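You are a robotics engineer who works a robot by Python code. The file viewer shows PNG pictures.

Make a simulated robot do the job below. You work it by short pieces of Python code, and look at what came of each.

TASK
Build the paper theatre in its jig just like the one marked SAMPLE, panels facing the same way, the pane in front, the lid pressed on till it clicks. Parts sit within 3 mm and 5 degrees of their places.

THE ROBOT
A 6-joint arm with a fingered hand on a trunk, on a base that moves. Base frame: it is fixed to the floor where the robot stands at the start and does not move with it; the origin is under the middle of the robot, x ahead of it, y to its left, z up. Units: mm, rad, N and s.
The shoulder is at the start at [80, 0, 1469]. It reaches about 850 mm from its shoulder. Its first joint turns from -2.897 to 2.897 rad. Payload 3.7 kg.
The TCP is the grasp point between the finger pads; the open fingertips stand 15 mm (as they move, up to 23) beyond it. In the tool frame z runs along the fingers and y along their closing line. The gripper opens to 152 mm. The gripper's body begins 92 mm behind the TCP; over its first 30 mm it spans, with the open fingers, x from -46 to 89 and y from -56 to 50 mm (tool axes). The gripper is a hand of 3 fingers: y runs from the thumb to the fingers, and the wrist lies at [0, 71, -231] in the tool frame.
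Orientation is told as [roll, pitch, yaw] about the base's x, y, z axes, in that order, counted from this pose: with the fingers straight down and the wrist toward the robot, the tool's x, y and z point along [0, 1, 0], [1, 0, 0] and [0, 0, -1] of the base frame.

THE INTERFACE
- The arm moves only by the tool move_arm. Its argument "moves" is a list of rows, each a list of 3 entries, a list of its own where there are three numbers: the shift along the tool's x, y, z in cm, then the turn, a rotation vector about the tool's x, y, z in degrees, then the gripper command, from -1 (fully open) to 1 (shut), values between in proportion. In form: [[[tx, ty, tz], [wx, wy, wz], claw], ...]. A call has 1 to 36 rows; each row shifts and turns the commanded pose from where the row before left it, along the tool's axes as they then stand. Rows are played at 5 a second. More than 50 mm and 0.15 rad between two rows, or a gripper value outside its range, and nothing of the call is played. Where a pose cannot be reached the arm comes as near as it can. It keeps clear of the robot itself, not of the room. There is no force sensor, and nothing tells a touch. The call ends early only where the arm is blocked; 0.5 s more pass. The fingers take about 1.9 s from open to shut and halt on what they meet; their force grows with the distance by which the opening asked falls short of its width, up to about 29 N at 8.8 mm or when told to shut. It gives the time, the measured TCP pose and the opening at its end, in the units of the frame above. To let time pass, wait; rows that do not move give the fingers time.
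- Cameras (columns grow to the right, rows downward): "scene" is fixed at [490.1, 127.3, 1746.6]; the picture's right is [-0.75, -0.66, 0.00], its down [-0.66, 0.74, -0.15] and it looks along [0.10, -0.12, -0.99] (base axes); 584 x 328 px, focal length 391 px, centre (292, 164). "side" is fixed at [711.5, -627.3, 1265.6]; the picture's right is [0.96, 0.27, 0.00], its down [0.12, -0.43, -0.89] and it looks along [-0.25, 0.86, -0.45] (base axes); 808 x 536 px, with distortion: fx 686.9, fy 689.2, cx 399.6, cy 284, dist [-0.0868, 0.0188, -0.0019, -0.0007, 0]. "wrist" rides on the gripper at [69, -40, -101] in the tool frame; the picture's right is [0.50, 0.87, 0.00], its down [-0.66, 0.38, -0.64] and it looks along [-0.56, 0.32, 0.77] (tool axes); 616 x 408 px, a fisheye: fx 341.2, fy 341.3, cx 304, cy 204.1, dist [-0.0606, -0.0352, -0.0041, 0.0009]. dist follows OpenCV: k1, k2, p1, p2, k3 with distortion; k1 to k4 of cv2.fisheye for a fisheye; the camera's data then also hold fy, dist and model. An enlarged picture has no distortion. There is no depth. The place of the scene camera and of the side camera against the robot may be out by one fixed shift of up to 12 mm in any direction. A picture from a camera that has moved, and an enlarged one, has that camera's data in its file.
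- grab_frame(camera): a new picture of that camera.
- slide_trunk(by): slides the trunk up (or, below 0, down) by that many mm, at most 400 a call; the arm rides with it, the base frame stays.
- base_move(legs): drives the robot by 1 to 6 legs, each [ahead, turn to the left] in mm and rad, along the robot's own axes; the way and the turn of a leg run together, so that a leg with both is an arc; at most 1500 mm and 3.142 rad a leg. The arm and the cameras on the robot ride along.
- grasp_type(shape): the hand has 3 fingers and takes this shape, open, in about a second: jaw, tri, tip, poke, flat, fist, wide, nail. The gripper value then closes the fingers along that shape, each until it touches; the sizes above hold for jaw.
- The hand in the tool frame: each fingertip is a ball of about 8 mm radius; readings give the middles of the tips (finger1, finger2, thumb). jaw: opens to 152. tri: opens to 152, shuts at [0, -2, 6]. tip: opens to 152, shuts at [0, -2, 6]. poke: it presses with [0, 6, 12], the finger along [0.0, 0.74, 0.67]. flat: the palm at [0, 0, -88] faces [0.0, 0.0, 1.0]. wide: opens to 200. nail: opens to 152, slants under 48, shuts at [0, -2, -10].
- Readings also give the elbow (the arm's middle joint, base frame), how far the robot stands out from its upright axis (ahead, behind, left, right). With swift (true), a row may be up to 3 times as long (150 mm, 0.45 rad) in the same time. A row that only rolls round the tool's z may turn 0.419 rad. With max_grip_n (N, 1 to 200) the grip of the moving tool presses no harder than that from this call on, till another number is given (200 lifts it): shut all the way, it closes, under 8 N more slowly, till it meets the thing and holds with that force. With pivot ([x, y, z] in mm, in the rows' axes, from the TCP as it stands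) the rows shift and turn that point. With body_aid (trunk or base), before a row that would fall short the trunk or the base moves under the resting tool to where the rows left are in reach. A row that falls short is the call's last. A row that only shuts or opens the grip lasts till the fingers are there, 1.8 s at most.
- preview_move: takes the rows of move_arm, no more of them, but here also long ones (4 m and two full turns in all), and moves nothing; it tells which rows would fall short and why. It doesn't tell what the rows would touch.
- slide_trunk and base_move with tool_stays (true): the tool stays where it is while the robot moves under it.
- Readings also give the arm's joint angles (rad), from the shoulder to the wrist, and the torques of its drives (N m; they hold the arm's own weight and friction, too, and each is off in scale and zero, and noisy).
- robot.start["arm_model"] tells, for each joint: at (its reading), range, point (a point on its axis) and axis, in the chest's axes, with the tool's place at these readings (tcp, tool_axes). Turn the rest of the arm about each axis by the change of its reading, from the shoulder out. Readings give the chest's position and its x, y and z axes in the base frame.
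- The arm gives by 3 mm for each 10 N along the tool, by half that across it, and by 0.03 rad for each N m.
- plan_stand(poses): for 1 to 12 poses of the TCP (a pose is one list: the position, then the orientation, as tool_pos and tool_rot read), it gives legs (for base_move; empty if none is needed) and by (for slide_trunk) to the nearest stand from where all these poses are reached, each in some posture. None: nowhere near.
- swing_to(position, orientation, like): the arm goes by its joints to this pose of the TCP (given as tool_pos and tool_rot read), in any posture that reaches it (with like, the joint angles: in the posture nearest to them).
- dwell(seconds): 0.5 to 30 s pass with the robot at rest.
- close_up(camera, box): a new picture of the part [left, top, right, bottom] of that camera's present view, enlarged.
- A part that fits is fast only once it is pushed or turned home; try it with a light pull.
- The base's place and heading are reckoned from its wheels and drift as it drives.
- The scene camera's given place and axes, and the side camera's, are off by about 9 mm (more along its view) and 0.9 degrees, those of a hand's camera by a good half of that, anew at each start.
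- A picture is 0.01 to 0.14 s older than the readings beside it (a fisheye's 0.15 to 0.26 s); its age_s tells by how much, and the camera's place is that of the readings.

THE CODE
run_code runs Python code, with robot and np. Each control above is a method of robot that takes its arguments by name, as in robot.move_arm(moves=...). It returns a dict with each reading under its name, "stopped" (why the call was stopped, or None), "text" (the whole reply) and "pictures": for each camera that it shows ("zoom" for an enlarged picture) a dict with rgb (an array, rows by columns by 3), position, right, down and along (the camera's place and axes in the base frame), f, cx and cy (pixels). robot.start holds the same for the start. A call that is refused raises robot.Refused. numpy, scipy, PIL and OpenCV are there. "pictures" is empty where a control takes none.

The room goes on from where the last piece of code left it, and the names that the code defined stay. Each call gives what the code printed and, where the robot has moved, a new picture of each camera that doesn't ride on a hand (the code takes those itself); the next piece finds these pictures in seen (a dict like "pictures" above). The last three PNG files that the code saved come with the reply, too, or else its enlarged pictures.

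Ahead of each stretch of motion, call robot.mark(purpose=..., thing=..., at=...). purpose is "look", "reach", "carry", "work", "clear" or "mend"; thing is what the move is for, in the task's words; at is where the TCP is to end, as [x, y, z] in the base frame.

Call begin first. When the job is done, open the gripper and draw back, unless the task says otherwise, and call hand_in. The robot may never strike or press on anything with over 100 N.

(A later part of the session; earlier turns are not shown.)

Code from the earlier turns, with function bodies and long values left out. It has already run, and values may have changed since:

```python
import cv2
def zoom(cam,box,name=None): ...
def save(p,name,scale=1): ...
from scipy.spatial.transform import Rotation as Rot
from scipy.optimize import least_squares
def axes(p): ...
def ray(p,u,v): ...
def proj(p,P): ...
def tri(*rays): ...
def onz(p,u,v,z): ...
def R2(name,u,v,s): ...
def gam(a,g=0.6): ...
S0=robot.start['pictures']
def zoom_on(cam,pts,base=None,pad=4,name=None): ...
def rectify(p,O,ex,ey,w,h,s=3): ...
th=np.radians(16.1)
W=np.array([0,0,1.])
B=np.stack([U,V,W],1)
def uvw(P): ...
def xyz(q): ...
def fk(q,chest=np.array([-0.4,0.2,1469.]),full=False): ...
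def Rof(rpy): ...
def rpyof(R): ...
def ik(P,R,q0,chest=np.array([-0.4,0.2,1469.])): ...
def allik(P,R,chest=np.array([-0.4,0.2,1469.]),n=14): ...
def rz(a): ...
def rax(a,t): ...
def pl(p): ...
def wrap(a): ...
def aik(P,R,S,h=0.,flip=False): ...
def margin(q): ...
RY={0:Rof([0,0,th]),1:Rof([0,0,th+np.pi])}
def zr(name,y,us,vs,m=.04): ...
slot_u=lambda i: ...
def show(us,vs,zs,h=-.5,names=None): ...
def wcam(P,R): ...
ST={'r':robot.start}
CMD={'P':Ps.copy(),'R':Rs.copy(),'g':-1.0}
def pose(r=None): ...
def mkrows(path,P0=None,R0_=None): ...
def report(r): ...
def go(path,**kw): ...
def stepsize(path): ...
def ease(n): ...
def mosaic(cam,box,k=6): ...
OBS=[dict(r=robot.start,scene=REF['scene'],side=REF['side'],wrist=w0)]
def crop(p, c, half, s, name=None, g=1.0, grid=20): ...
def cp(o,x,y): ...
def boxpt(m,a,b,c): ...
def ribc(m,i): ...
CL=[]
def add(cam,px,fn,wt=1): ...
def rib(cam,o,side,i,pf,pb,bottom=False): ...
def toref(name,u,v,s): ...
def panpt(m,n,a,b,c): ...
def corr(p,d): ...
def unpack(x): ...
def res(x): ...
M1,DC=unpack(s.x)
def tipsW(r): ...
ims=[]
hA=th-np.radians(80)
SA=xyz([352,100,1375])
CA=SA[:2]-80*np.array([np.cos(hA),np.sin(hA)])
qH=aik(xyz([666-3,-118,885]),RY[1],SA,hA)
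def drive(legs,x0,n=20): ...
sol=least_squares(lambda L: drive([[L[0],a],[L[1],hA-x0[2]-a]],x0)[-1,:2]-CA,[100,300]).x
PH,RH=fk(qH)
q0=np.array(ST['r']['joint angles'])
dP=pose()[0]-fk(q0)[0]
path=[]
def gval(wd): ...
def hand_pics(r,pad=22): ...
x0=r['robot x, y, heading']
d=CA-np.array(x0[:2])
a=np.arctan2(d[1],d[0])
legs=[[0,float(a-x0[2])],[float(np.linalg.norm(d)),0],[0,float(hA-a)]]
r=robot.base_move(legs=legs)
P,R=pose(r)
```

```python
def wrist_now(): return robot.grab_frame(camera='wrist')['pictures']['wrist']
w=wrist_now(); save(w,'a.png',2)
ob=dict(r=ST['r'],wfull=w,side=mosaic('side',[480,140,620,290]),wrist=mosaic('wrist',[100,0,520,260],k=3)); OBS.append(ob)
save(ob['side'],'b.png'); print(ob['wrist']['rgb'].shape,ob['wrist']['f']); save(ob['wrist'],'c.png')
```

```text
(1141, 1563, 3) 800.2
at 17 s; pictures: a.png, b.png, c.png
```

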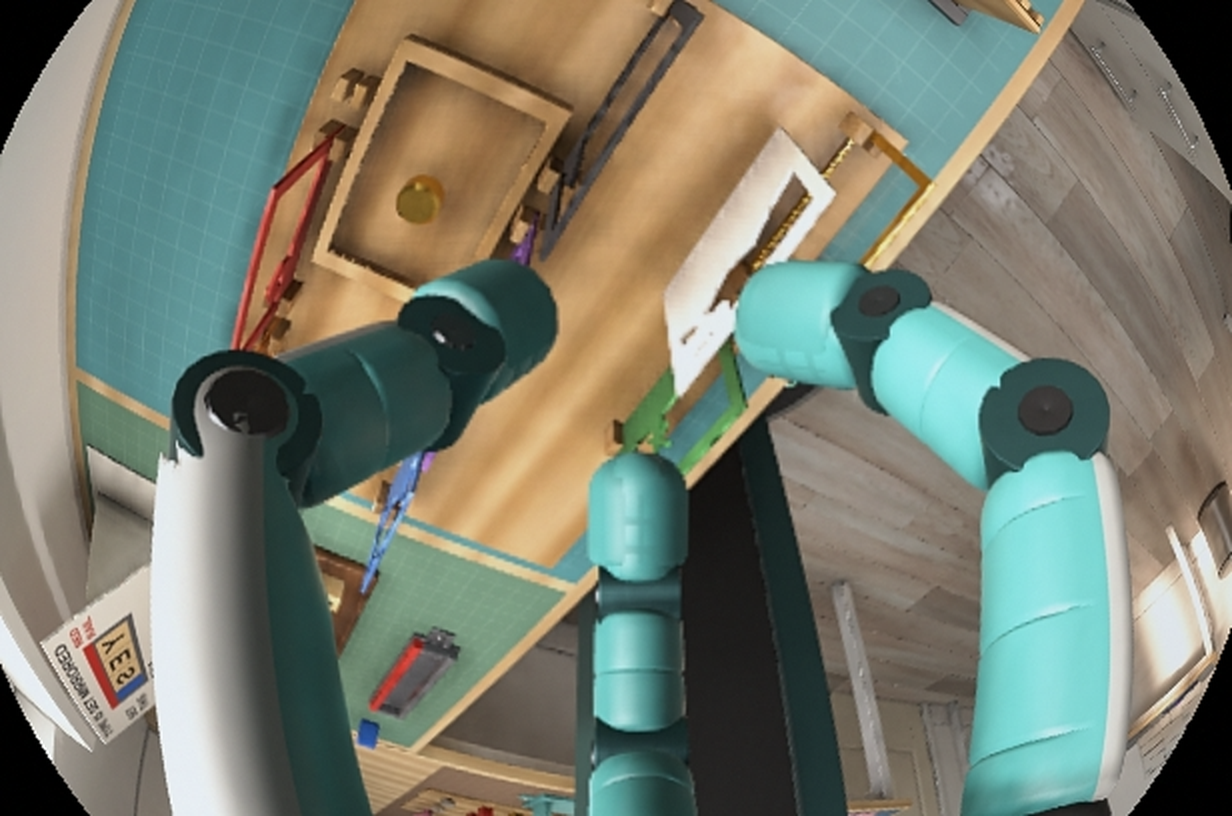

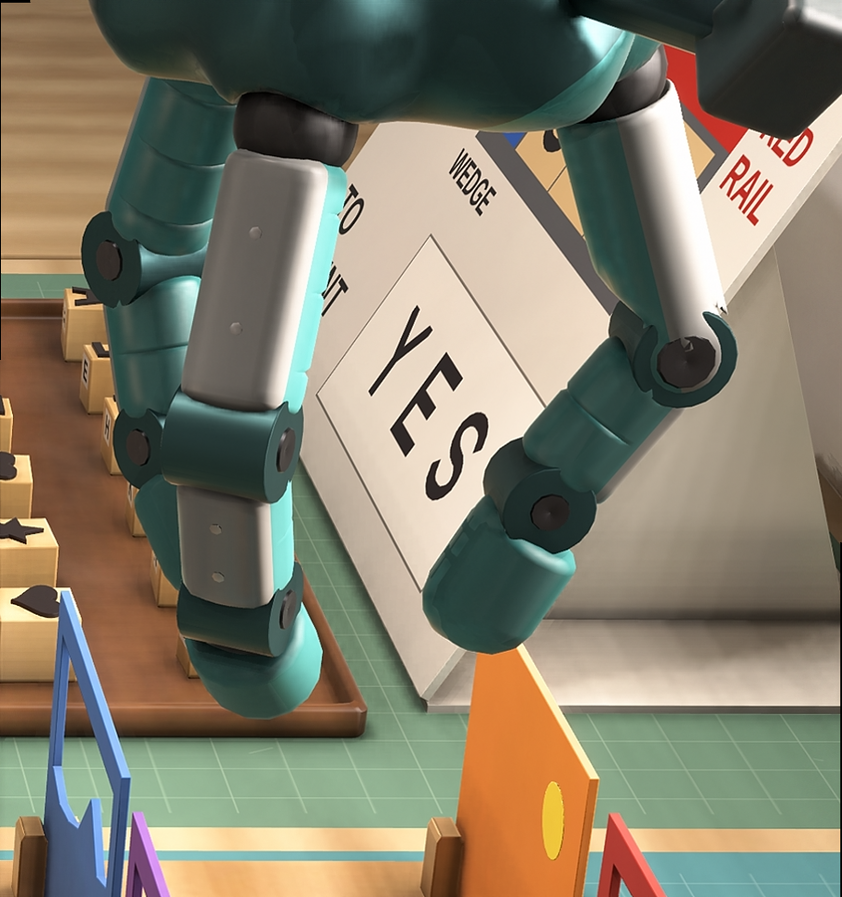

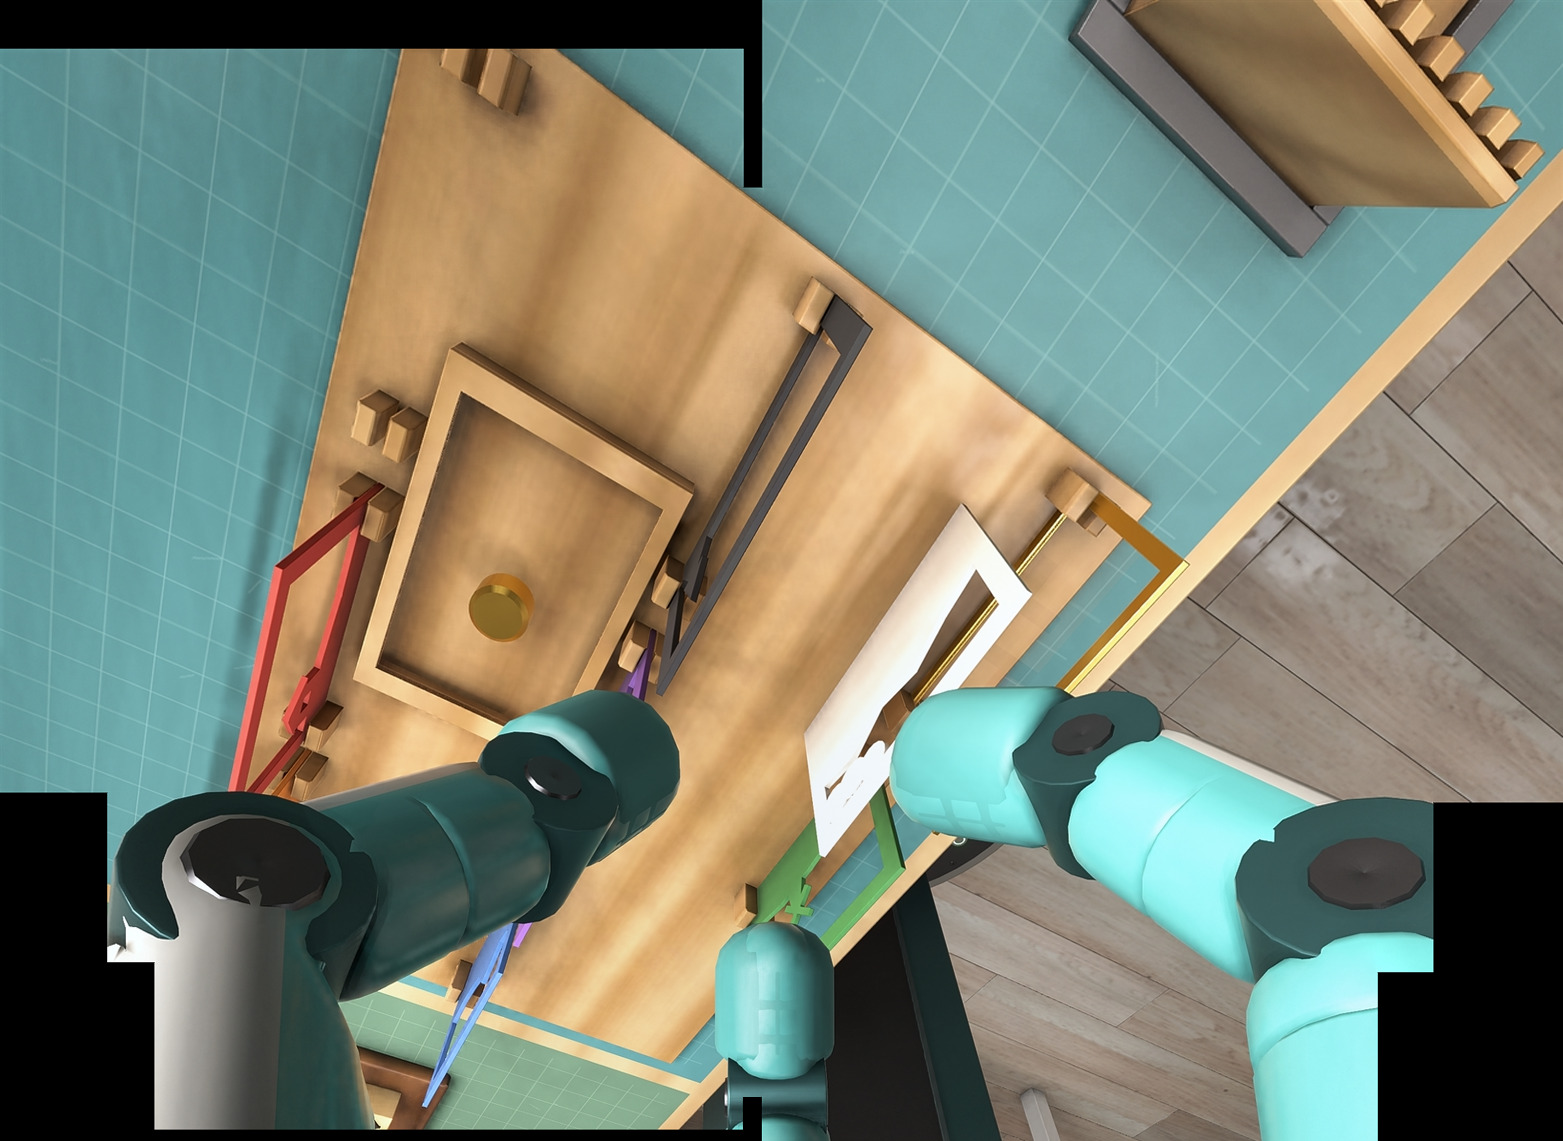

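```python
# ---- fingertip silhouette clicks
SIL=[] # (obs index, picture key, finger, pixel)
def tile_px(ob,cam,fi,x,y):
    p=corr(ob[cam],DC[cam]);t_=tipsW(ob['r'])[fi];c=proj(p,t_)[0];rad=p['f']/((t_-p['position'])@p['along']);s_=110/(20*rad)
    return (int(c[0]-20*rad)+(x%220)/s_,int(c[1]-20*rad)+(y%220)/s_)
tl={(0,'side',0):[(110,119),(140,110),(172,82),(173,60),(75,111),(55,75),(47,25)],
(0,'side',1):[(305,130),(340,124),(366,104),(374,70),(262,122),(250,98),(246,50)],
(0,'side',2):[(515,120),(555,113),(574,88),(579,40),(470,110),(455,85),(454,30)],
(0,'scene',0):[(701,140),(712,103),(750,83),(712,182),(745,205)],
(1,'side',0):[(140,318),(170,295),(178,260),(105,314),(60,287),(165,232)],
(1,'side',1):[(315,328),(355,320),(383,290),(384,255),(270,301),(235,265)],
(1,'side',2):[(555,344),(588,325),(598,290),(590,258),(520,337),(480,305)],
(1,'scene',0):[(688,350),(697,312),(730,289),(705,385),(770,416),(780,298)],
(1,'scene',1):[(941,300),(955,272),(990,257),(945,340),(985,382),(1040,270)],
(1,'scene',2):[(1160,345),(1178,305),(1215,294),(1170,385),(1225,410)]}
for (i,cam,fi),L in tl.items():
    for x,y in L: SIL.append((i,cam,fi,tile_px(OBS[i],cam,fi,x,y)))
for (i,cam,fi),L in {(3,'side',2):[(424,600),(436,632),(470,650),(505,651),(535,630),(565,590),(440,560),(470,512)],(3,'side',0):[(270,718),(300,708),(318,680),(235,712),(203,690)],
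(3,'wrist',2):[(679,770),(672,730),(640,700),(600,690),(550,704),(665,805),(630,840)],(3,'wrist',0):[(891,765),(900,725),(925,697),(960,688),(905,805),(940,828),(1000,843)],(3,'wrist',1):[(775,922),(740,935),(718,970),(810,930),(832,970),(716,1020),(834,1020)]}.items():
    for px in L: SIL.append((i,cam,fi,px))
for fi,L in {2:[(230,142),(262,157),(273,190),(262,230),(195,153),(160,190)],0:[(1040,159),(1010,175),(1002,205),(1012,245),(1075,172),(1105,205)],1:[(632,600),(605,608),(593,640),(660,610),(671,640)]}.items():
    for x,y in L: SIL.append((1,'wfull',fi,((x+.5)/2-.5,(y+.5)/2-.5)))
for i,ob in enumerate(OBS): ob['stand']='0' if i<3 else 'A'
# point clicks, keyed by (obs,cam)
PT=[({'scene':(0,'scene'),'side':(0,'side'),'w1':(1,'wrist')}[c],px,fn,wt) for c,px,fn,wt in CL]
pp=lambda n,a,b,c: (lambda m: panpt(m,n,a*1.4,b*m['PW']/2,c*(m['zb']-m['PT'])))
for px,fn in [((870,327),pp('black',0,-1,0)),((662,693),pp('black',0,1,0)),((1031,595),pp('white',-1,-1,0)),((821,857),pp('white',-1,1,0)),((964,504),pp('white',1,-1,1)),((805,735),pp('white',1,1,1)),((279,568),pp('red',0,-1,0)),((1189,565),pp('pane',-1,-1,0)),((426,1105),pp('blue',0,1,0)),
   ((1150,502),lambda m: np.array([m['board_corner_near_robot0'],m['board_corner_near_robot1'],m['zb']])),((670,1062),lambda m: np.array([m['board_corner_far_robot0'],m['board_corner_far_robot1'],m['zb']])),
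   ((496,613),lambda m: np.array([m['knob_top0'],m['knob_top1'],m['knob_top2']])),((1511,198),lambda m: boxpt(m,0,m['Wo'],0)),((1519,187),lambda m: boxpt(m,0,m['Wi'],0))]:
    PT.append(((3,'wrist'),np.array(px,float),fn,.6))
PR={} # priors: name -> (mean,sigma)
MM=dict(M1)
def addp(n,v,sig=None,mean=None):
    MM[n]=v
    if sig: PR[n]=(v if mean is None else mean,sig)
for c in('scene','side'):
    for j in range(6): addp(c+str(j),DC[c][j],10 if j<3 else .012,0)
for j in range(6): addp('X%d'%j,0.,4 if j<3 else .007)
for j,sg in enumerate([15,15,.7,.001,.001,.04]): addp('GA%d'%j,0.,sg)
for n,v,sg in [('Rc',11,1),('rf',8,2),('fe',9,.5),('fn',2,2),('al152',0,.2),('al39',.55,.2)]: addp(n,v,sg)
def vec(m,n): return np.array([m.get(n+str(j),0.) for j in range(6)])
Xn_p=np.array([69,-40,-101.]); _a=np.array([-np.sin(np.radians(40))*np.cos(np.radians(30)),np.sin(np.radians(40))*.5,np.cos(np.radians(40))]); _r=np.array([.5,np.sqrt(3)/2,0]); Xn_R=np.stack([_r,np.cross(_a,_r),_a],1)
GC=xyz([620,-200,900])
def toolT(m,ob):
    P,R=pose(ob['r']); g=vec(m,'G'+ob['stand']); e=vec(m,'E%d_'%ob.get('id',-1))
    Rg=Rot.from_rotvec(g[3:]).as_matrix()
    return GC+Rg@(P-GC)+g[:3]+e[:3],Rot.from_rotvec(e[3:]).as_matrix()@Rg@R
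def camT(m,ob,key):
    p=ob[key]
    if key.startswith('s'): return corr(p,vec(m,'scene' if key.startswith('sc') else 'side'))
    P,R=toolT(m,ob); x=vec(m,'X'); A=R@Rot.from_rotvec(x[3:]).as_matrix()@Xn_R
    c=dict(p); c.update(position=P+R@(Xn_p+x[:3]),right=A[:,0],down=A[:,1],along=A[:,2]); return c
for i,ob in enumerate(OBS):
    ob['id']=i
    for j in range(6): addp('E%d_%d'%(i,j),0.,.6 if j<3 else .002)
FD=np.array([[np.sqrt(3)/2,.5,0],[-np.sqrt(3)/2,.5,0],[0,-1,0]])
def tipframe(m,ob,fi):
    P,R=toolT(m,ob); wd=ob['r']['width']; al=m['al39']+(m['al152']-m['al39'])*(wd-39)/113
    ax=np.cos(al)*W-np.sin(al)*FD[fi]; n=np.cos(al)*FD[fi]+np.sin(al)*W
    return P+R@(np.array(ob['r']['fingertips'][fi])+n*m['fn']+ax*(m['fe']-m['rf'])),R@ax
def sil_res(m,ob,key,fi,px,cam=None):
    cam=cam or camT(m,ob,key); c,ax=tipframe(m,ob,fi); out=[]
    for u,v in px:
        o,d=ray(cam,u,v); t=(c-o)@d+np.linspace(-14,14,57); Q=o+t[:,None]*d-c
        h=Q@ax; rr=np.linalg.norm(Q-h[:,None]*ax,axis=1)-(m['Rc']-m['rf']); hh=np.maximum(h,-18-h)
        out.append((np.hypot(np.maximum(rr,0),np.maximum(hh,0))+np.minimum(np.maximum(rr,hh),0)).min()-m['rf'])
    return np.array(out)
from collections import defaultdict
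def solve(m0,free,resf,loss='soft_l1',fs=1.):
    def f(x):
        m=dict(m0);m.update(zip(free,x))
        return np.concatenate([resf(m),[(m[k]-PR[k][0])/PR[k][1] for k in free if k in PR]])
    s=least_squares(f,[m0[k] for k in free],loss=loss,f_scale=fs,x_scale='jac',max_nfev=25)
    m=dict(m0);m.update(zip(free,s.x));return m,s
def res_clicks(m,pts=True):
    r=[];G=defaultdict(list)
    if pts:
        for k,px,fn,wt in PT: G[k].append((px,B@fn(m),wt))
        for (i,key),L in G.items():
            r.append(((proj(camT(m,OBS[i],key),[l[1] for l in L])-[l[0] for l in L])*np.array([l[2] for l in L])[:,None]).ravel()/.8)
    G=defaultdict(list)
    for i,key,fi,px in SIL: G[i,key,fi].append(px)
    for (i,key,fi),L in G.items(): r.append(sil_res(m,OBS[i],key,fi,L)/.6)
    return np.concatenate(r)
import time;t0=time.time()
MM,s=solve(MM,list(MM),res_clicks);print(time.time()-t0,np.sqrt(np.mean(s.fun**2)),np.abs(s.fun).max())
print({k:round(float(v),3) for k,v in MM.items() if k[0]!='E'}); print([vec(MM,'E%d_'%i)[:3] for i in range(4)])
cov=np.linalg.inv(s.jac.T@s.jac); print({k:round(float(np.sqrt(cov[i,i])),3) for i,k in enumerate(MM) if k[0] in 'XG' or k in('PT','PW','bz')})
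```

```text
87.6257152557373 0.965590899747502 3.697580208273905
{'bu': 551.996, 'bv': -335.057, 'bz': 828.664, 'byaw': 0.002, 'D': 81.834, 'Wo': 62.871, 'Wi': 60.199, 'Wr': 53.626, 'p': 10.996, 'a0': 7.85, 'rt': 2.42, 'rw': 3.816, 'H': 83.62, 'PW': 115.341, 'PT': 834.774, 'zb': 744.545, 'ryaw': 0.003, 'white_u': 584.781, 'white_v': -89.065, 'black_u': 667.517, 'black_v': -119.269, 'red_u': 782.842, 'red_v': 16.14, 'orange_u': 782.826, 'orange_v': 151.835, 'blue_u': 667.558, 'blue_v': 151.82, 'green_u': 552.143, 'green_v': 16.157, 'pane_u': 552.658, 'pane_v': -119.05, 'white_yaw': 0.027, 'white_bot_near0': 586.675, 'white_bot_near1': -146.619, 'board_corner_near_robot0': 523.249, 'board_corner_near_robot1': -184.364, 'board_corner_near_wall0': 806.974, 'board_corner_near_wall1': -183.427, 'board_corner_far_robot0': 522.459, 'board_corner_far_robot1': 225.175, 'knob_top0': 725.794, 'knob_top1': -33.434, 'knob_top2': 782.943, 'scene0': 1.952, 'scene1': 1.507, 'scene2': -16.798, 'scene3': -0.001, 'scene4': -0.011, 'scene5': 0.011, 'side0': -1.259, 'side1': 4.862, 'side2': -3.775, 'side3': -0.001, 'side4': -0.009, 'side5': -0.005, 'X0': -4.732, 'X1': -5.594, 'X2': 7.211, 'X3': 0.0, 'X4': 0.003, 'X5': -0.006, 'GA0': 8.832, 'GA1': 10.742, 'GA2': 0.159, 'GA3': 0.0, 'GA4': 0.0, 'GA5': 0.034, 'Rc': 10.556, 'rf': 8.69, 'fe': 8.684, 'fn': 2.859, 'al152': -0.146, 'al39': 0.534}
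[array([-0.56, -0.79, -0.01]), array([0.81, 0.68, 0.25]), array([ 0.,  0., -0.]), array([0.01, 0.01, 0.16])]
{'bz': 0.83, 'PW': 0.514, 'PT': 0.816, 'X0': 0.437, 'X1': 0.376, 'X2': 0.503, 'X3': 0.002, 'X4': 0.002, 'X5': 0.002, 'GA0': 1.493, 'GA1': 1.337, 'GA2': 0.583, 'GA3': 0.001, 'GA4': 0.001, 'GA5': 0.003}
at 17 s; pictures: none, as the robot has not moved
```

```python
STAND='A'
def T2O(q,Rt,m=None):
    m=m or MM; g=vec(m,'G'+STAND); Rg=Rot.from_rotvec(g[3:]).as_matrix()
    return GC+Rg.T@(xyz(q)-GC-g[:3]),Rg.T@Rt
def O2T(P,R,m=None):
    m=m or MM; g=vec(m,'G'+STAND); Rg=Rot.from_rotvec(g[3:]).as_matrix()
    return uvw(GC+Rg@(P-GC)+g[:3]),Rg@R
def shoulder(dz=0):
    r=ST['r']; ax=np.array(r['chest axes'][0]); return np.array(r['chest position'])+80*ax+[0,0,dz],np.arctan2(ax[1],ax[0])
def qof(q,Rt,dz=0): 
    S,h=shoulder(dz); return aik(*T2O(q,Rt),S,h)
print('shoulder in T',O2T(shoulder()[0],np.eye(3))[0],'tool',O2T(*pose())[0])
slot=lambda i: boxpt(MM,MM['a0']+i*MM['p'],0,0)
for dz in (-80,-95,-110):
    print(dz)
    for nm,q,y in [('redplace lo',slot(2)+[3,0,18],0),('redplace hi',slot(2)+[3,0,100],0),('redpick',[779,16,836],1),('redpick hi',[779,16,935],1),('green',[549,16,836],1),('green hi',[549,16,935],1),('pane hi',[549,-119,935],1),('white slot',slot(5)+[-3,0,6],1)]:
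        print('  ',nm,qof(q,RY[y],dz))
```

```text
shoulder in T [ 350.92  101.99 1468.62] tool [ 663.01 -116.87  979.09]
-80
   redplace lo None
   redplace hi [-0.44  0.8   0.    0.84 -0.62 -2.   -1.12]
   redpick [-1.17  0.2   0.    1.52  0.17 -1.05  2.87]
   redpick hi [-1.17  0.26  0.    1.82  0.15 -1.4   2.93]
   green [-0.81 -0.43  0.    2.14  0.41 -1.14  2.49]
   green hi [-0.81 -0.36  0.    2.49  0.37 -1.52  2.65]
   pane hi [-0.35 -0.04  0.    2.22  0.6  -1.74  2.33]
   white slot [-0.24  0.59  0.    0.88  0.67 -1.24  1.83]
-95
   redplace lo None
   redplace hi [-0.44  0.8   0.    0.9  -0.64 -2.05 -1.16]
   redpick [-1.17  0.21  0.    1.57  0.17 -1.1   2.88]
   redpick hi [-1.17  0.28  0.    1.86  0.15 -1.45  2.94]
   green [-0.81 -0.43  0.    2.2   0.4  -1.19  2.51]
   green hi [-0.81 -0.33  0.    2.53  0.37 -1.59  2.67]
   pane hi [-0.35 -0.02  0.    2.26  0.61 -1.79  2.37]
   white slot [-0.24  0.58  0.    0.97  0.66 -1.29  1.88]
-110
   redplace lo [-0.44  0.88  0.    0.48 -0.57 -1.77 -0.96]
   redplace hi [-0.44  0.8   0.    0.96 -0.66 -2.1  -1.2 ]
   redpick [-1.17  0.21  0.    1.62  0.17 -1.15  2.89]
   redpick hi [-1.17  0.3   0.    1.89  0.15 -1.5   2.95]
   green [-0.81 -0.42  0.    2.25  0.39 -1.25  2.53]
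   green hi [-0.81 -0.3   0.    2.58  0.37 -1.66  2.7 ]
   pane hi [-0.35  0.    0.    2.29  0.62 -1.84  2.41]
   white slot [-0.24  0.57  0.    1.04  0.65 -1.34  1.92]
at 17 s; pictures: none, as the robot has not moved
```

```python
robot.mark(purpose='reach',thing='black panel',at=T2O([664,-119,836],RY[1])[0].tolist())
def trunk(by,**kw):
    c0=np.array(ST['r']['chest position']); r=robot.slide_trunk(by=by,**kw)
    if not kw.get('tool_stays'): CMD['P']=CMD['P']+[0,0,by]
    report(r); return r
r=trunk(-90)
def observe(sidebox=None,wbox=(60,0,560,300),k=4,scenebox=None):
    ob=dict(r=ST['r'],stand=STAND,id=len(OBS),wfull=wrist_now(),wrist=mosaic('wrist',list(wbox),k=k))
    if sidebox: ob['side']=mosaic('side',list(sidebox))
    if scenebox: ob['scene']=mosaic('scene',list(scenebox))
    for j in range(6): addp('E%d_%d'%(ob['id'],j),0.,.6 if j<3 else .002)
    OBS.append(ob); return ob
ob=observe([470,230,620,450]); save(ob['wrist'],'a.png',.6); save(ob['side'],'b.png',.8); print(ob['wrist']['rgb'].shape,ob['wrist']['f'])
```

```text
t 18.6 stopped None uvw [ 654.69 -126.52  890.5 ] rpy [   0.06   -0.17 -165.99] w 39.1 q [-0.663, 0.113, 0.0, 1.89, 0.447, -1.461, 2.48]
   err vs cmd [ 0.63 -0.7   1.6 ] [-0.06  0.    0.  ] tips [[24.1, 14.4, 5.7], [-23.6, 13.8, 7.2], [-0.4, -27.2, 6.1]] chest [276.1, 271.0, 1378.5]
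(1925, 2818, 3) 964.3
at 19 s; pictures: scene, side, a.png, b.png
```

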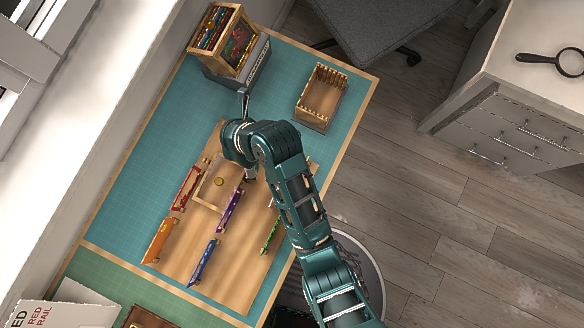

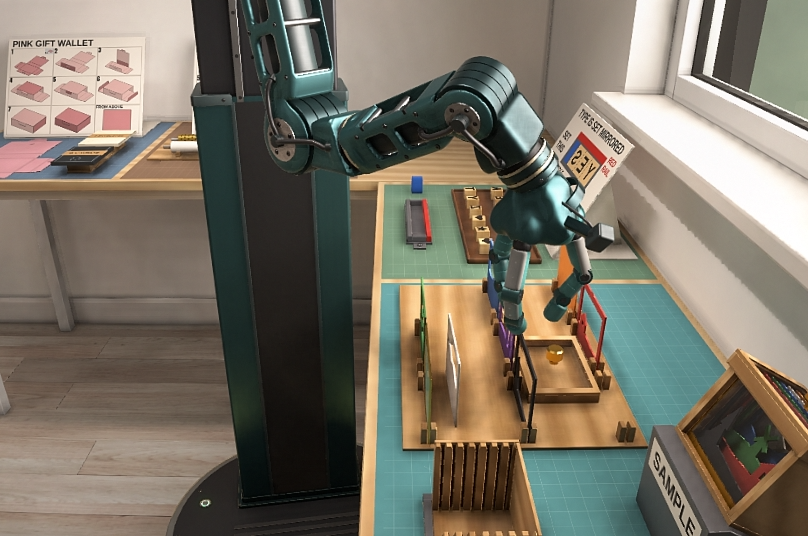

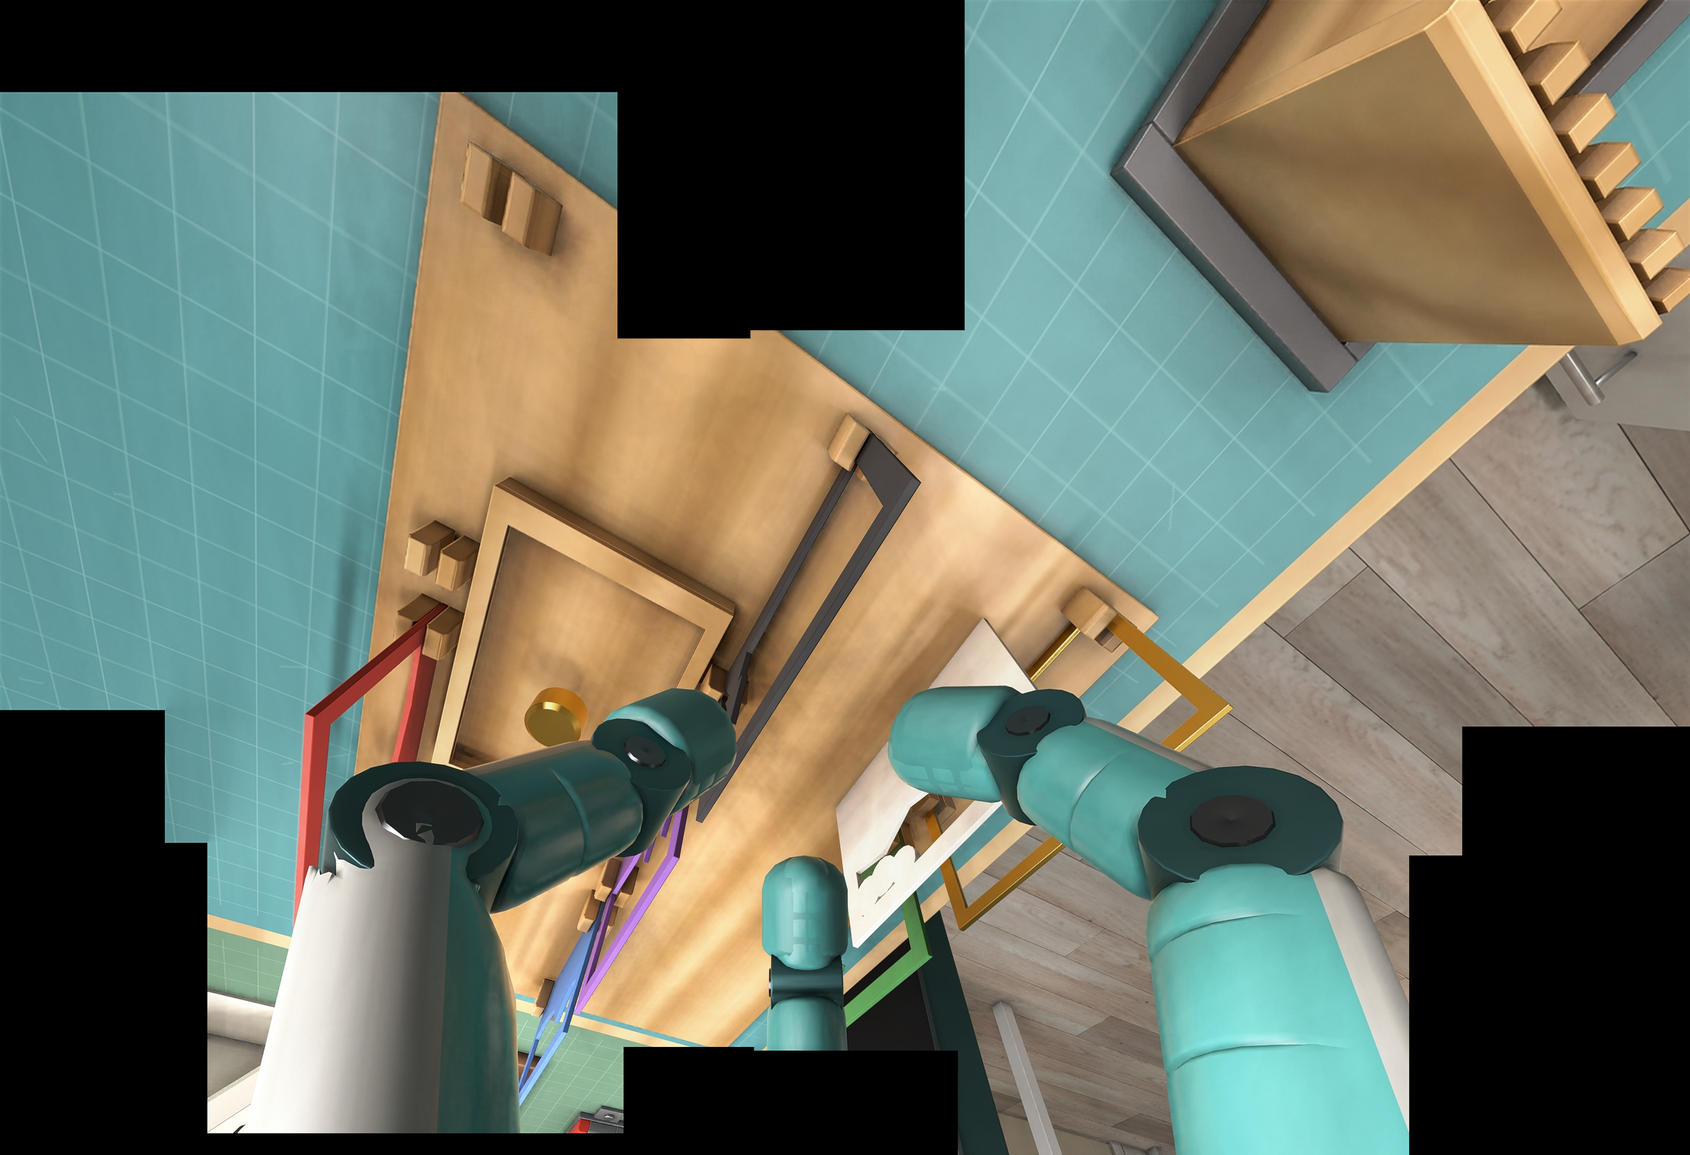

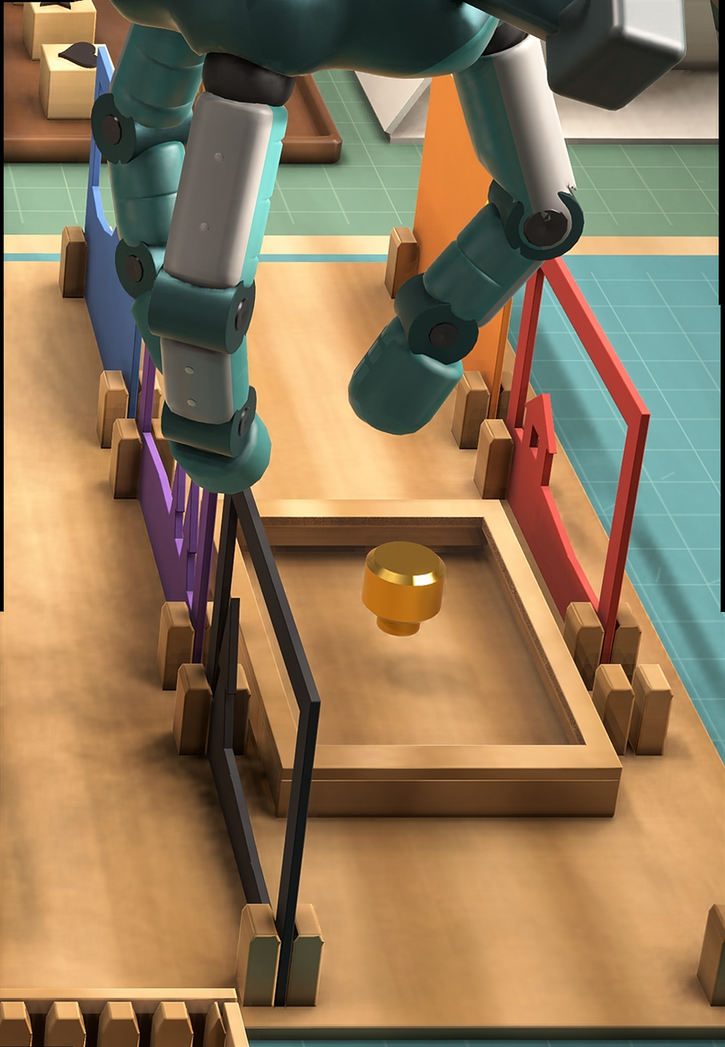

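```python
from scipy.ndimage import map_coordinates, gaussian_filter, binary_erosion
for n,v,sg in [('t',3.,.5),('PH',90.2,1),('bar',9.,1),('sbar',9.,1),('tb',3.,1),('Wn',58.6,1),('Wu',64.3,1),('bd_u0',523.,None),('bd_u1',807.,None),('bd_v0',-184.,None),('bd_v1',225.5,None),('bd_yaw',.003,None),
   ('lid_u',725.8,None),('lid_v',-33.4,None),('lid_z',761.,None),('lid_yaw',.003,None),('LD',45.5,None),('LW',68.5,None),('LB',9.,None),('LH',16.5,None),('t_pane',2.,.7),('bar_pane',7,2)]: addp(n,v,sg)
PAN=['black','white','pane','green','red','blue','orange']
for n in PAN:
    addp(n+'_lean',0.,.01); 
    if n!='white': addp(n+'_yaw',MM['ryaw'],.01)
def panel_pose(m,ob,n):
    st=ob.get('state',{}).get(n,'rack')
    if st=='rack':
        R=B@rz(m[n+'_yaw'])@rax(np.array([0,1.,0]),m[n+'_lean']); return xyz([m[n+'_u'],m[n+'_v'],m['zb']])+R@np.array([0,0,m['PH']]),R
    if st[0]=='hand':   # pose relative to the tool
        P,R=toolT(m,ob); h=vec(m,st[1]); return P+R@h[:3],R@Rot.from_rotvec(h[3:]).as_matrix()@HN
    if st[0]=='slot':
        h=vec(m,'S'+n); R=B@rz(m['byaw'])
        return B@boxpt(m,m['a0']+st[1]*m['p'],0,m['PH']-m['H'])+R@h[:3],R@Rot.from_rotvec(h[3:]).as_matrix()
HN=np.array([[0,-1,0],[-1,0,0],[0,0,-1.]]).T  # panel axes in the tool when held with y=1
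def boxedges(l,h,which=None):
    E=[]
    for ax in range(3):
        o=[i for i in range(3) if i!=ax]
        for s0 in(0,1):
            for s1 in(0,1):
                a=np.array(l,float);b=np.array(l,float);b[ax]=h[ax]
                for i,s_ in zip(o,(s0,s1)):
                    if s_: a[i]=b[i]=h[i]
                E.append((a,b))
    return E
def objects(m,ob):
    out={}
    D,Wo,Wi,Wr,H=m['D'],m['Wo'],m['Wi'],m['Wr'],m['H'];E=[];S=[]
    for sd in(-1,1):
        E+=[((0,sd*Wo,0),(D,sd*Wo,0)),((0,sd*Wi,0),(D,sd*Wi,0))]
        for a in(0,D): E+=[((a,sd*Wi,0),(a,sd*Wo,0)),((a,sd*m['Wu'],-7),(a,sd*m['Wu'],-H+10))]
        S+=[((0,sd*Wi,-6),(D,sd*Wo,0)),((0,sd*m['Wn'],-H),(D,sd*m['Wu'],-5.5))]
        for i in range(7):
            c=ribc(m,i)
            if i>0: E+=[((c-m['rt'],sd*Wr,0),(c+m['rt'],sd*Wr,0)),((c-m['rt'],sd*Wr,0),(c-m['rt'],sd*Wi,0)),((c-m['rw'],sd*Wr,-7),(c-m['rw'],sd*Wr,-H)),((c-m['rw'],sd*Wr,-H),(c+m['rw'],sd*Wr,-H))]
            E+=[((c+m['rt'],sd*Wr,0),(c+m['rt'],sd*Wi,0)),((c+m['rw'],sd*Wr,-7),(c+m['rw'],sd*Wr,-H))]
            S+=[((max(0,c-m['rt']),sd*Wr,-6),(c+m['rt'],sd*m['Wn'],0)),((max(0,c-m['rw']),sd*Wr,-H),(c+m['rw'],sd*m['Wn'],-4.5))]
    E+=[((D-m['tb'],-Wr,0),(D-m['tb'],Wr,0)),((D-m.get('tb0',0),-Wr,0),(D-m.get('tb0',0),Wr,0))]
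    S+=[((D-m['tb'],-Wi,-H),(D,Wi,0)),((-9,-73,-H-5),(D+9,73,-H)),((-9,-73,-H),(0,73,-H+6))]
    out['box']=(B@boxpt(m,0,0,0),B@rz(m['byaw']),E,S)
    u0,u1,v0,v1=m['bd_u0']-660,m['bd_u1']-660,m['bd_v0'],m['bd_v1']
    posts=[((pu-9-660,pv+sv*55-8,0),(pu+9-660,pv+sv*55+8,23)) for pu in(552.5,667.5,782.8) for pv in(-119,16,152) for sv in(-1,1)]
    out['board']=(xyz([660,0,m['zb']]),B@rz(m['bd_yaw']),[((u0,v0,0),(u1,v0,0)),((u0,v1,0),(u1,v1,0)),((u0,v0,0),(u0,v1,0)),((u1,v0,0),(u1,v1,0))],posts+[((5.5,-42,0),(9.5,74,90))])
    for n in PAN:
        if ob.get('state',{}).get(n)=='gone': continue
        t=m['t_pane' if n=='pane' else 't']/2;w_=m['PW']/2;bar=m['bar_pane' if n=='pane' else 'bar']
        S=[((-t,-w_,-m['PH']),(t,w_,0))] if n!='pane' else [((-t,-w_,-bar),(t,w_,0)),((-t,-w_,-m['PH']),(t,-w_+bar,0)),((-t,w_-bar,-m['PH']),(t,w_,0))]
        out[n]=(*panel_pose(m,ob,n),boxedges((-t,-w_,-m['PH']),(t,w_,0)),S)
    st=ob.get('state',{}).get('lid','rack'); a,b=m['LD'],m['LW']
    E=[e for e in boxedges((-a,-b,-m['LH']),(a,b,0))]+[e for e in boxedges((-a+m['LB'],-b+m['LB'],-1),(a-m['LB'],b-m['LB'],0)) if e[0][2]==0 and e[1][2]==0]
    S=[((-a,-b,-m['LH']),(a,b,0)),((-11,-11,0),(11,11,22))]
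    if st=='rack': out['lid']=(xyz([m['lid_u'],m['lid_v'],m['lid_z']]),B@rz(m['lid_yaw']),E,S)
    elif st[0]=='hand':
        P,R=toolT(m,ob); h=vec(m,st[1]); out['lid']=(P+R@h[:3],R@Rot.from_rotvec(h[3:]).as_matrix()@HN,E,S)
    elif st[0]=='on':
        h=vec(m,'Slid'); R=B@rz(m['byaw']); out['lid']=(B@boxpt(m,m['D']/2,0,0)+R@h[:3],R@Rot.from_rotvec(h[3:]).as_matrix(),E,S)
    return out
def hand_caps(m,ob):
    P,R=toolT(m,ob);C=[]
    for fi in range(3):
        t=np.array(ob['r']['fingertips'][fi]);r0=np.hypot(*t[:2]);k=(152-ob['r']['width'])/113
        ch=[t+FD[fi]*3-W*1,t+FD[fi]*(3+12*k)-W*21,FD[fi]*(r0*.45+30+17*k)-W*48,FD[fi]*42-W*95]
        for a,b,rad in zip(ch[:-1],ch[1:],(13,15,18)):
            C+=[(P+R@(a+(b-a)*s),rad) for s in np.linspace(0,1,6)]
    if True: C+=[(P+R@np.array([0,0,-135.]),52)]
    return C
def visible(cam,Pw,objs,caps):
    o=cam['position'];vis=np.ones(len(Pw),bool);L=np.linalg.norm(Pw-o,axis=1);d=(Pw-o)/L[:,None]
    for O_,R,E,S in objs.values():
        ol=R.T@(o-O_);dl=d@R;dl=np.where(np.abs(dl)<1e-9,1e-9,dl)
        for l,h in S:
            l_,h_=np.minimum(l,h)+.12,np.maximum(l,h)-.12
            t1=(l_-ol)/dl;t2=(h_-ol)/dl;tn=np.minimum(t1,t2).max(1);tf=np.maximum(t1,t2).min(1)
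            vis&=~((tn<tf)&(tn<L-.3)&(tf>0))
    for c,rad in caps:
        t=d@(c-o);vis&=~((np.linalg.norm(c-o-t[:,None]*d,axis=1)<rad)&(t<L+rad)&(t>0))
    return vis
def pproj(cam,P):
    c=(P-cam['position'])@np.stack([cam['right'],cam['down'],cam['along']],1)
    return np.stack([c[:,0]/c[:,2]*cam['f']+cam['cx'],c[:,1]/c[:,2]*cam['f']+cam['cy']],1),c[:,2]
def segs(objs,names):
    A=[];Bq=[];lab=[]
    for n in names:
        if n not in objs: continue
        O_,R,E,S=objs[n];E=np.array(E,float);A.append(E[:,0]@R.T+O_);Bq.append(E[:,1]@R.T+O_);lab+=[n]*len(E)
    return np.vstack(A),np.vstack(Bq),np.array(lab)
def match(m,ob,key,names,rng=1.2,step=3.,thr=5.):
    cam=camT(m,ob,key);objs=objects(m,ob);A,Bq,lab=segs(objs,names)
    idx=[];ss=[]
    for i,(a,b) in enumerate(zip(A,Bq)):
        L=np.linalg.norm(b-a);n=int(min(max(1,L/step),24)) if L>8 else 2
        idx+=[i]*n;ss+=list((np.arange(n)+.5)/n if L>8 else [.35,.65])
    idx=np.array(idx);ss=np.array(ss);Pw=A[idx]+(Bq-A)[idx]*ss[:,None]
    uv,z=pproj(cam,Pw);dirw=(Bq-A)[idx];dirw/=np.linalg.norm(dirw,axis=1)[:,None]
    tg=pproj(cam,Pw+dirw)[0]-uv;ln=np.linalg.norm(tg,axis=1);tg/=ln[:,None];nr=np.stack([-tg[:,1],tg[:,0]],1)
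    p=ob[key];Hh,Ww=p['rgb'].shape[:2]
    if 'g' not in p:
        p['g']=gaussian_filter(gam(p['rgb'],.7).astype(np.float32),(.9,.9,0)); p['ok']=cv2.erode((p['rgb'].max(2)>0).astype(np.uint8),np.ones((21,21),np.uint8))>0
    ok=(z>20)&(uv[:,0]>12)&(uv[:,0]<Ww-12)&(uv[:,1]>12)&(uv[:,1]<Hh-12)&(ln*z/cam['f']>.25)
    ok[ok]&=p['ok'][uv[ok,1].astype(int),uv[ok,0].astype(int)]
    ok&=visible(cam,Pw,objs,hand_caps(m,ob))
    idx,ss,uv,z,tg,nr=[x[ok] for x in(idx,ss,uv,z,tg,nr)]
    sc=cam['f']/z; K=41; off=np.linspace(-1,1,K)[None,:]*np.maximum(rng*sc,2.5)[:,None]
    def samp(o_):
        acc=0
        for a in(-2,0,2):
            q=uv[:,None]+nr[:,None]*o_[...,None]+tg[:,None]*a
            acc=acc+np.stack([map_coordinates(p['g'][...,c],[q[...,1],q[...,0]],order=1,mode='nearest') for c in range(3)],-1)
        return acc/3
    g=np.linalg.norm(samp(off+.8)-samp(off-.8),axis=2)
    pk=np.zeros_like(g,bool);pk[:,1:-1]=(g[:,1:-1]>=g[:,:-2])&(g[:,1:-1]>g[:,2:])
    sco=np.where(pk&(g>thr),np.sqrt(g)*np.exp(-.5*(np.linspace(-1,1,K)/.7)**2),0);j=sco.argmax(1);good=sco.max(1)>0;ar=np.arange(len(j))
    o_=off[ar,j]
    return dict(ob=ob,key=key,names=names,idx=idx[good],ss=ss[good],uv=(uv+nr*o_[:,None])[good],nr=nr[good],sc=sc[good],lab=lab[idx[good]])
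def edge_res(m,mt):
    A,Bq,lab=segs(objects(m,mt['ob']),mt['names']);Pw=A[mt['idx']]+(Bq-A)[mt['idx']]*mt['ss'][:,None]
    return ((pproj(camT(m,mt['ob'],mt['key']),Pw)[0]-mt['uv'])*mt['nr']).sum(1)/mt['sc']
def overlay(m,ob,key,names,name,mt=None,box=None,maxw=1400,g=.8):
    cam=camT(m,ob,key);objs=objects(m,ob);A,Bq,lab=segs(objs,names)
    Pw=np.vstack([a+(b-a)*np.linspace(0,1,max(3,int(np.linalg.norm(b-a)/.9)))[:,None] for a,b in zip(A,Bq)])
    Pw=Pw[visible(cam,Pw,objs,hand_caps(m,ob))];uv,z=pproj(cam,Pw);uv=uv[z>20];im=gam(ob[key]['rgb'],g);Hh,Ww=im.shape[:2]
    uv=uv[(uv[:,0]>0)&(uv[:,0]<Ww)&(uv[:,1]>0)&(uv[:,1]<Hh)]
    if box is None: box=[*np.maximum(uv.min(0)-40,0),*np.minimum(uv.max(0)+40,[Ww,Hh])]
    x0,y0,x1,y1=[int(x) for x in box];s=min(maxw/(x1-x0),maxw*.8/(y1-y0),3)
    im=np.ascontiguousarray(cv2.resize(im[y0:y1,x0:x1],None,fx=s,fy=s,interpolation=cv2.INTER_AREA if s<1 else cv2.INTER_CUBIC))
    for q in (uv-[x0,y0]+.5)*s-.5: cv2.circle(im,(int(q[0]*16),int(q[1]*16)),12,(255,0,255),-1,cv2.LINE_AA,4)
    if name: save(im,name)
    return im
ALL=['box','board','lid']+PAN
overlay(MM,OBS[4],'wrist',ALL,'a.png',maxw=1700)
overlay(MM,OBS[0],'side',ALL,'b.png',maxw=1500)
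```

```text
at 19 s; pictures: a.png, b.png
```

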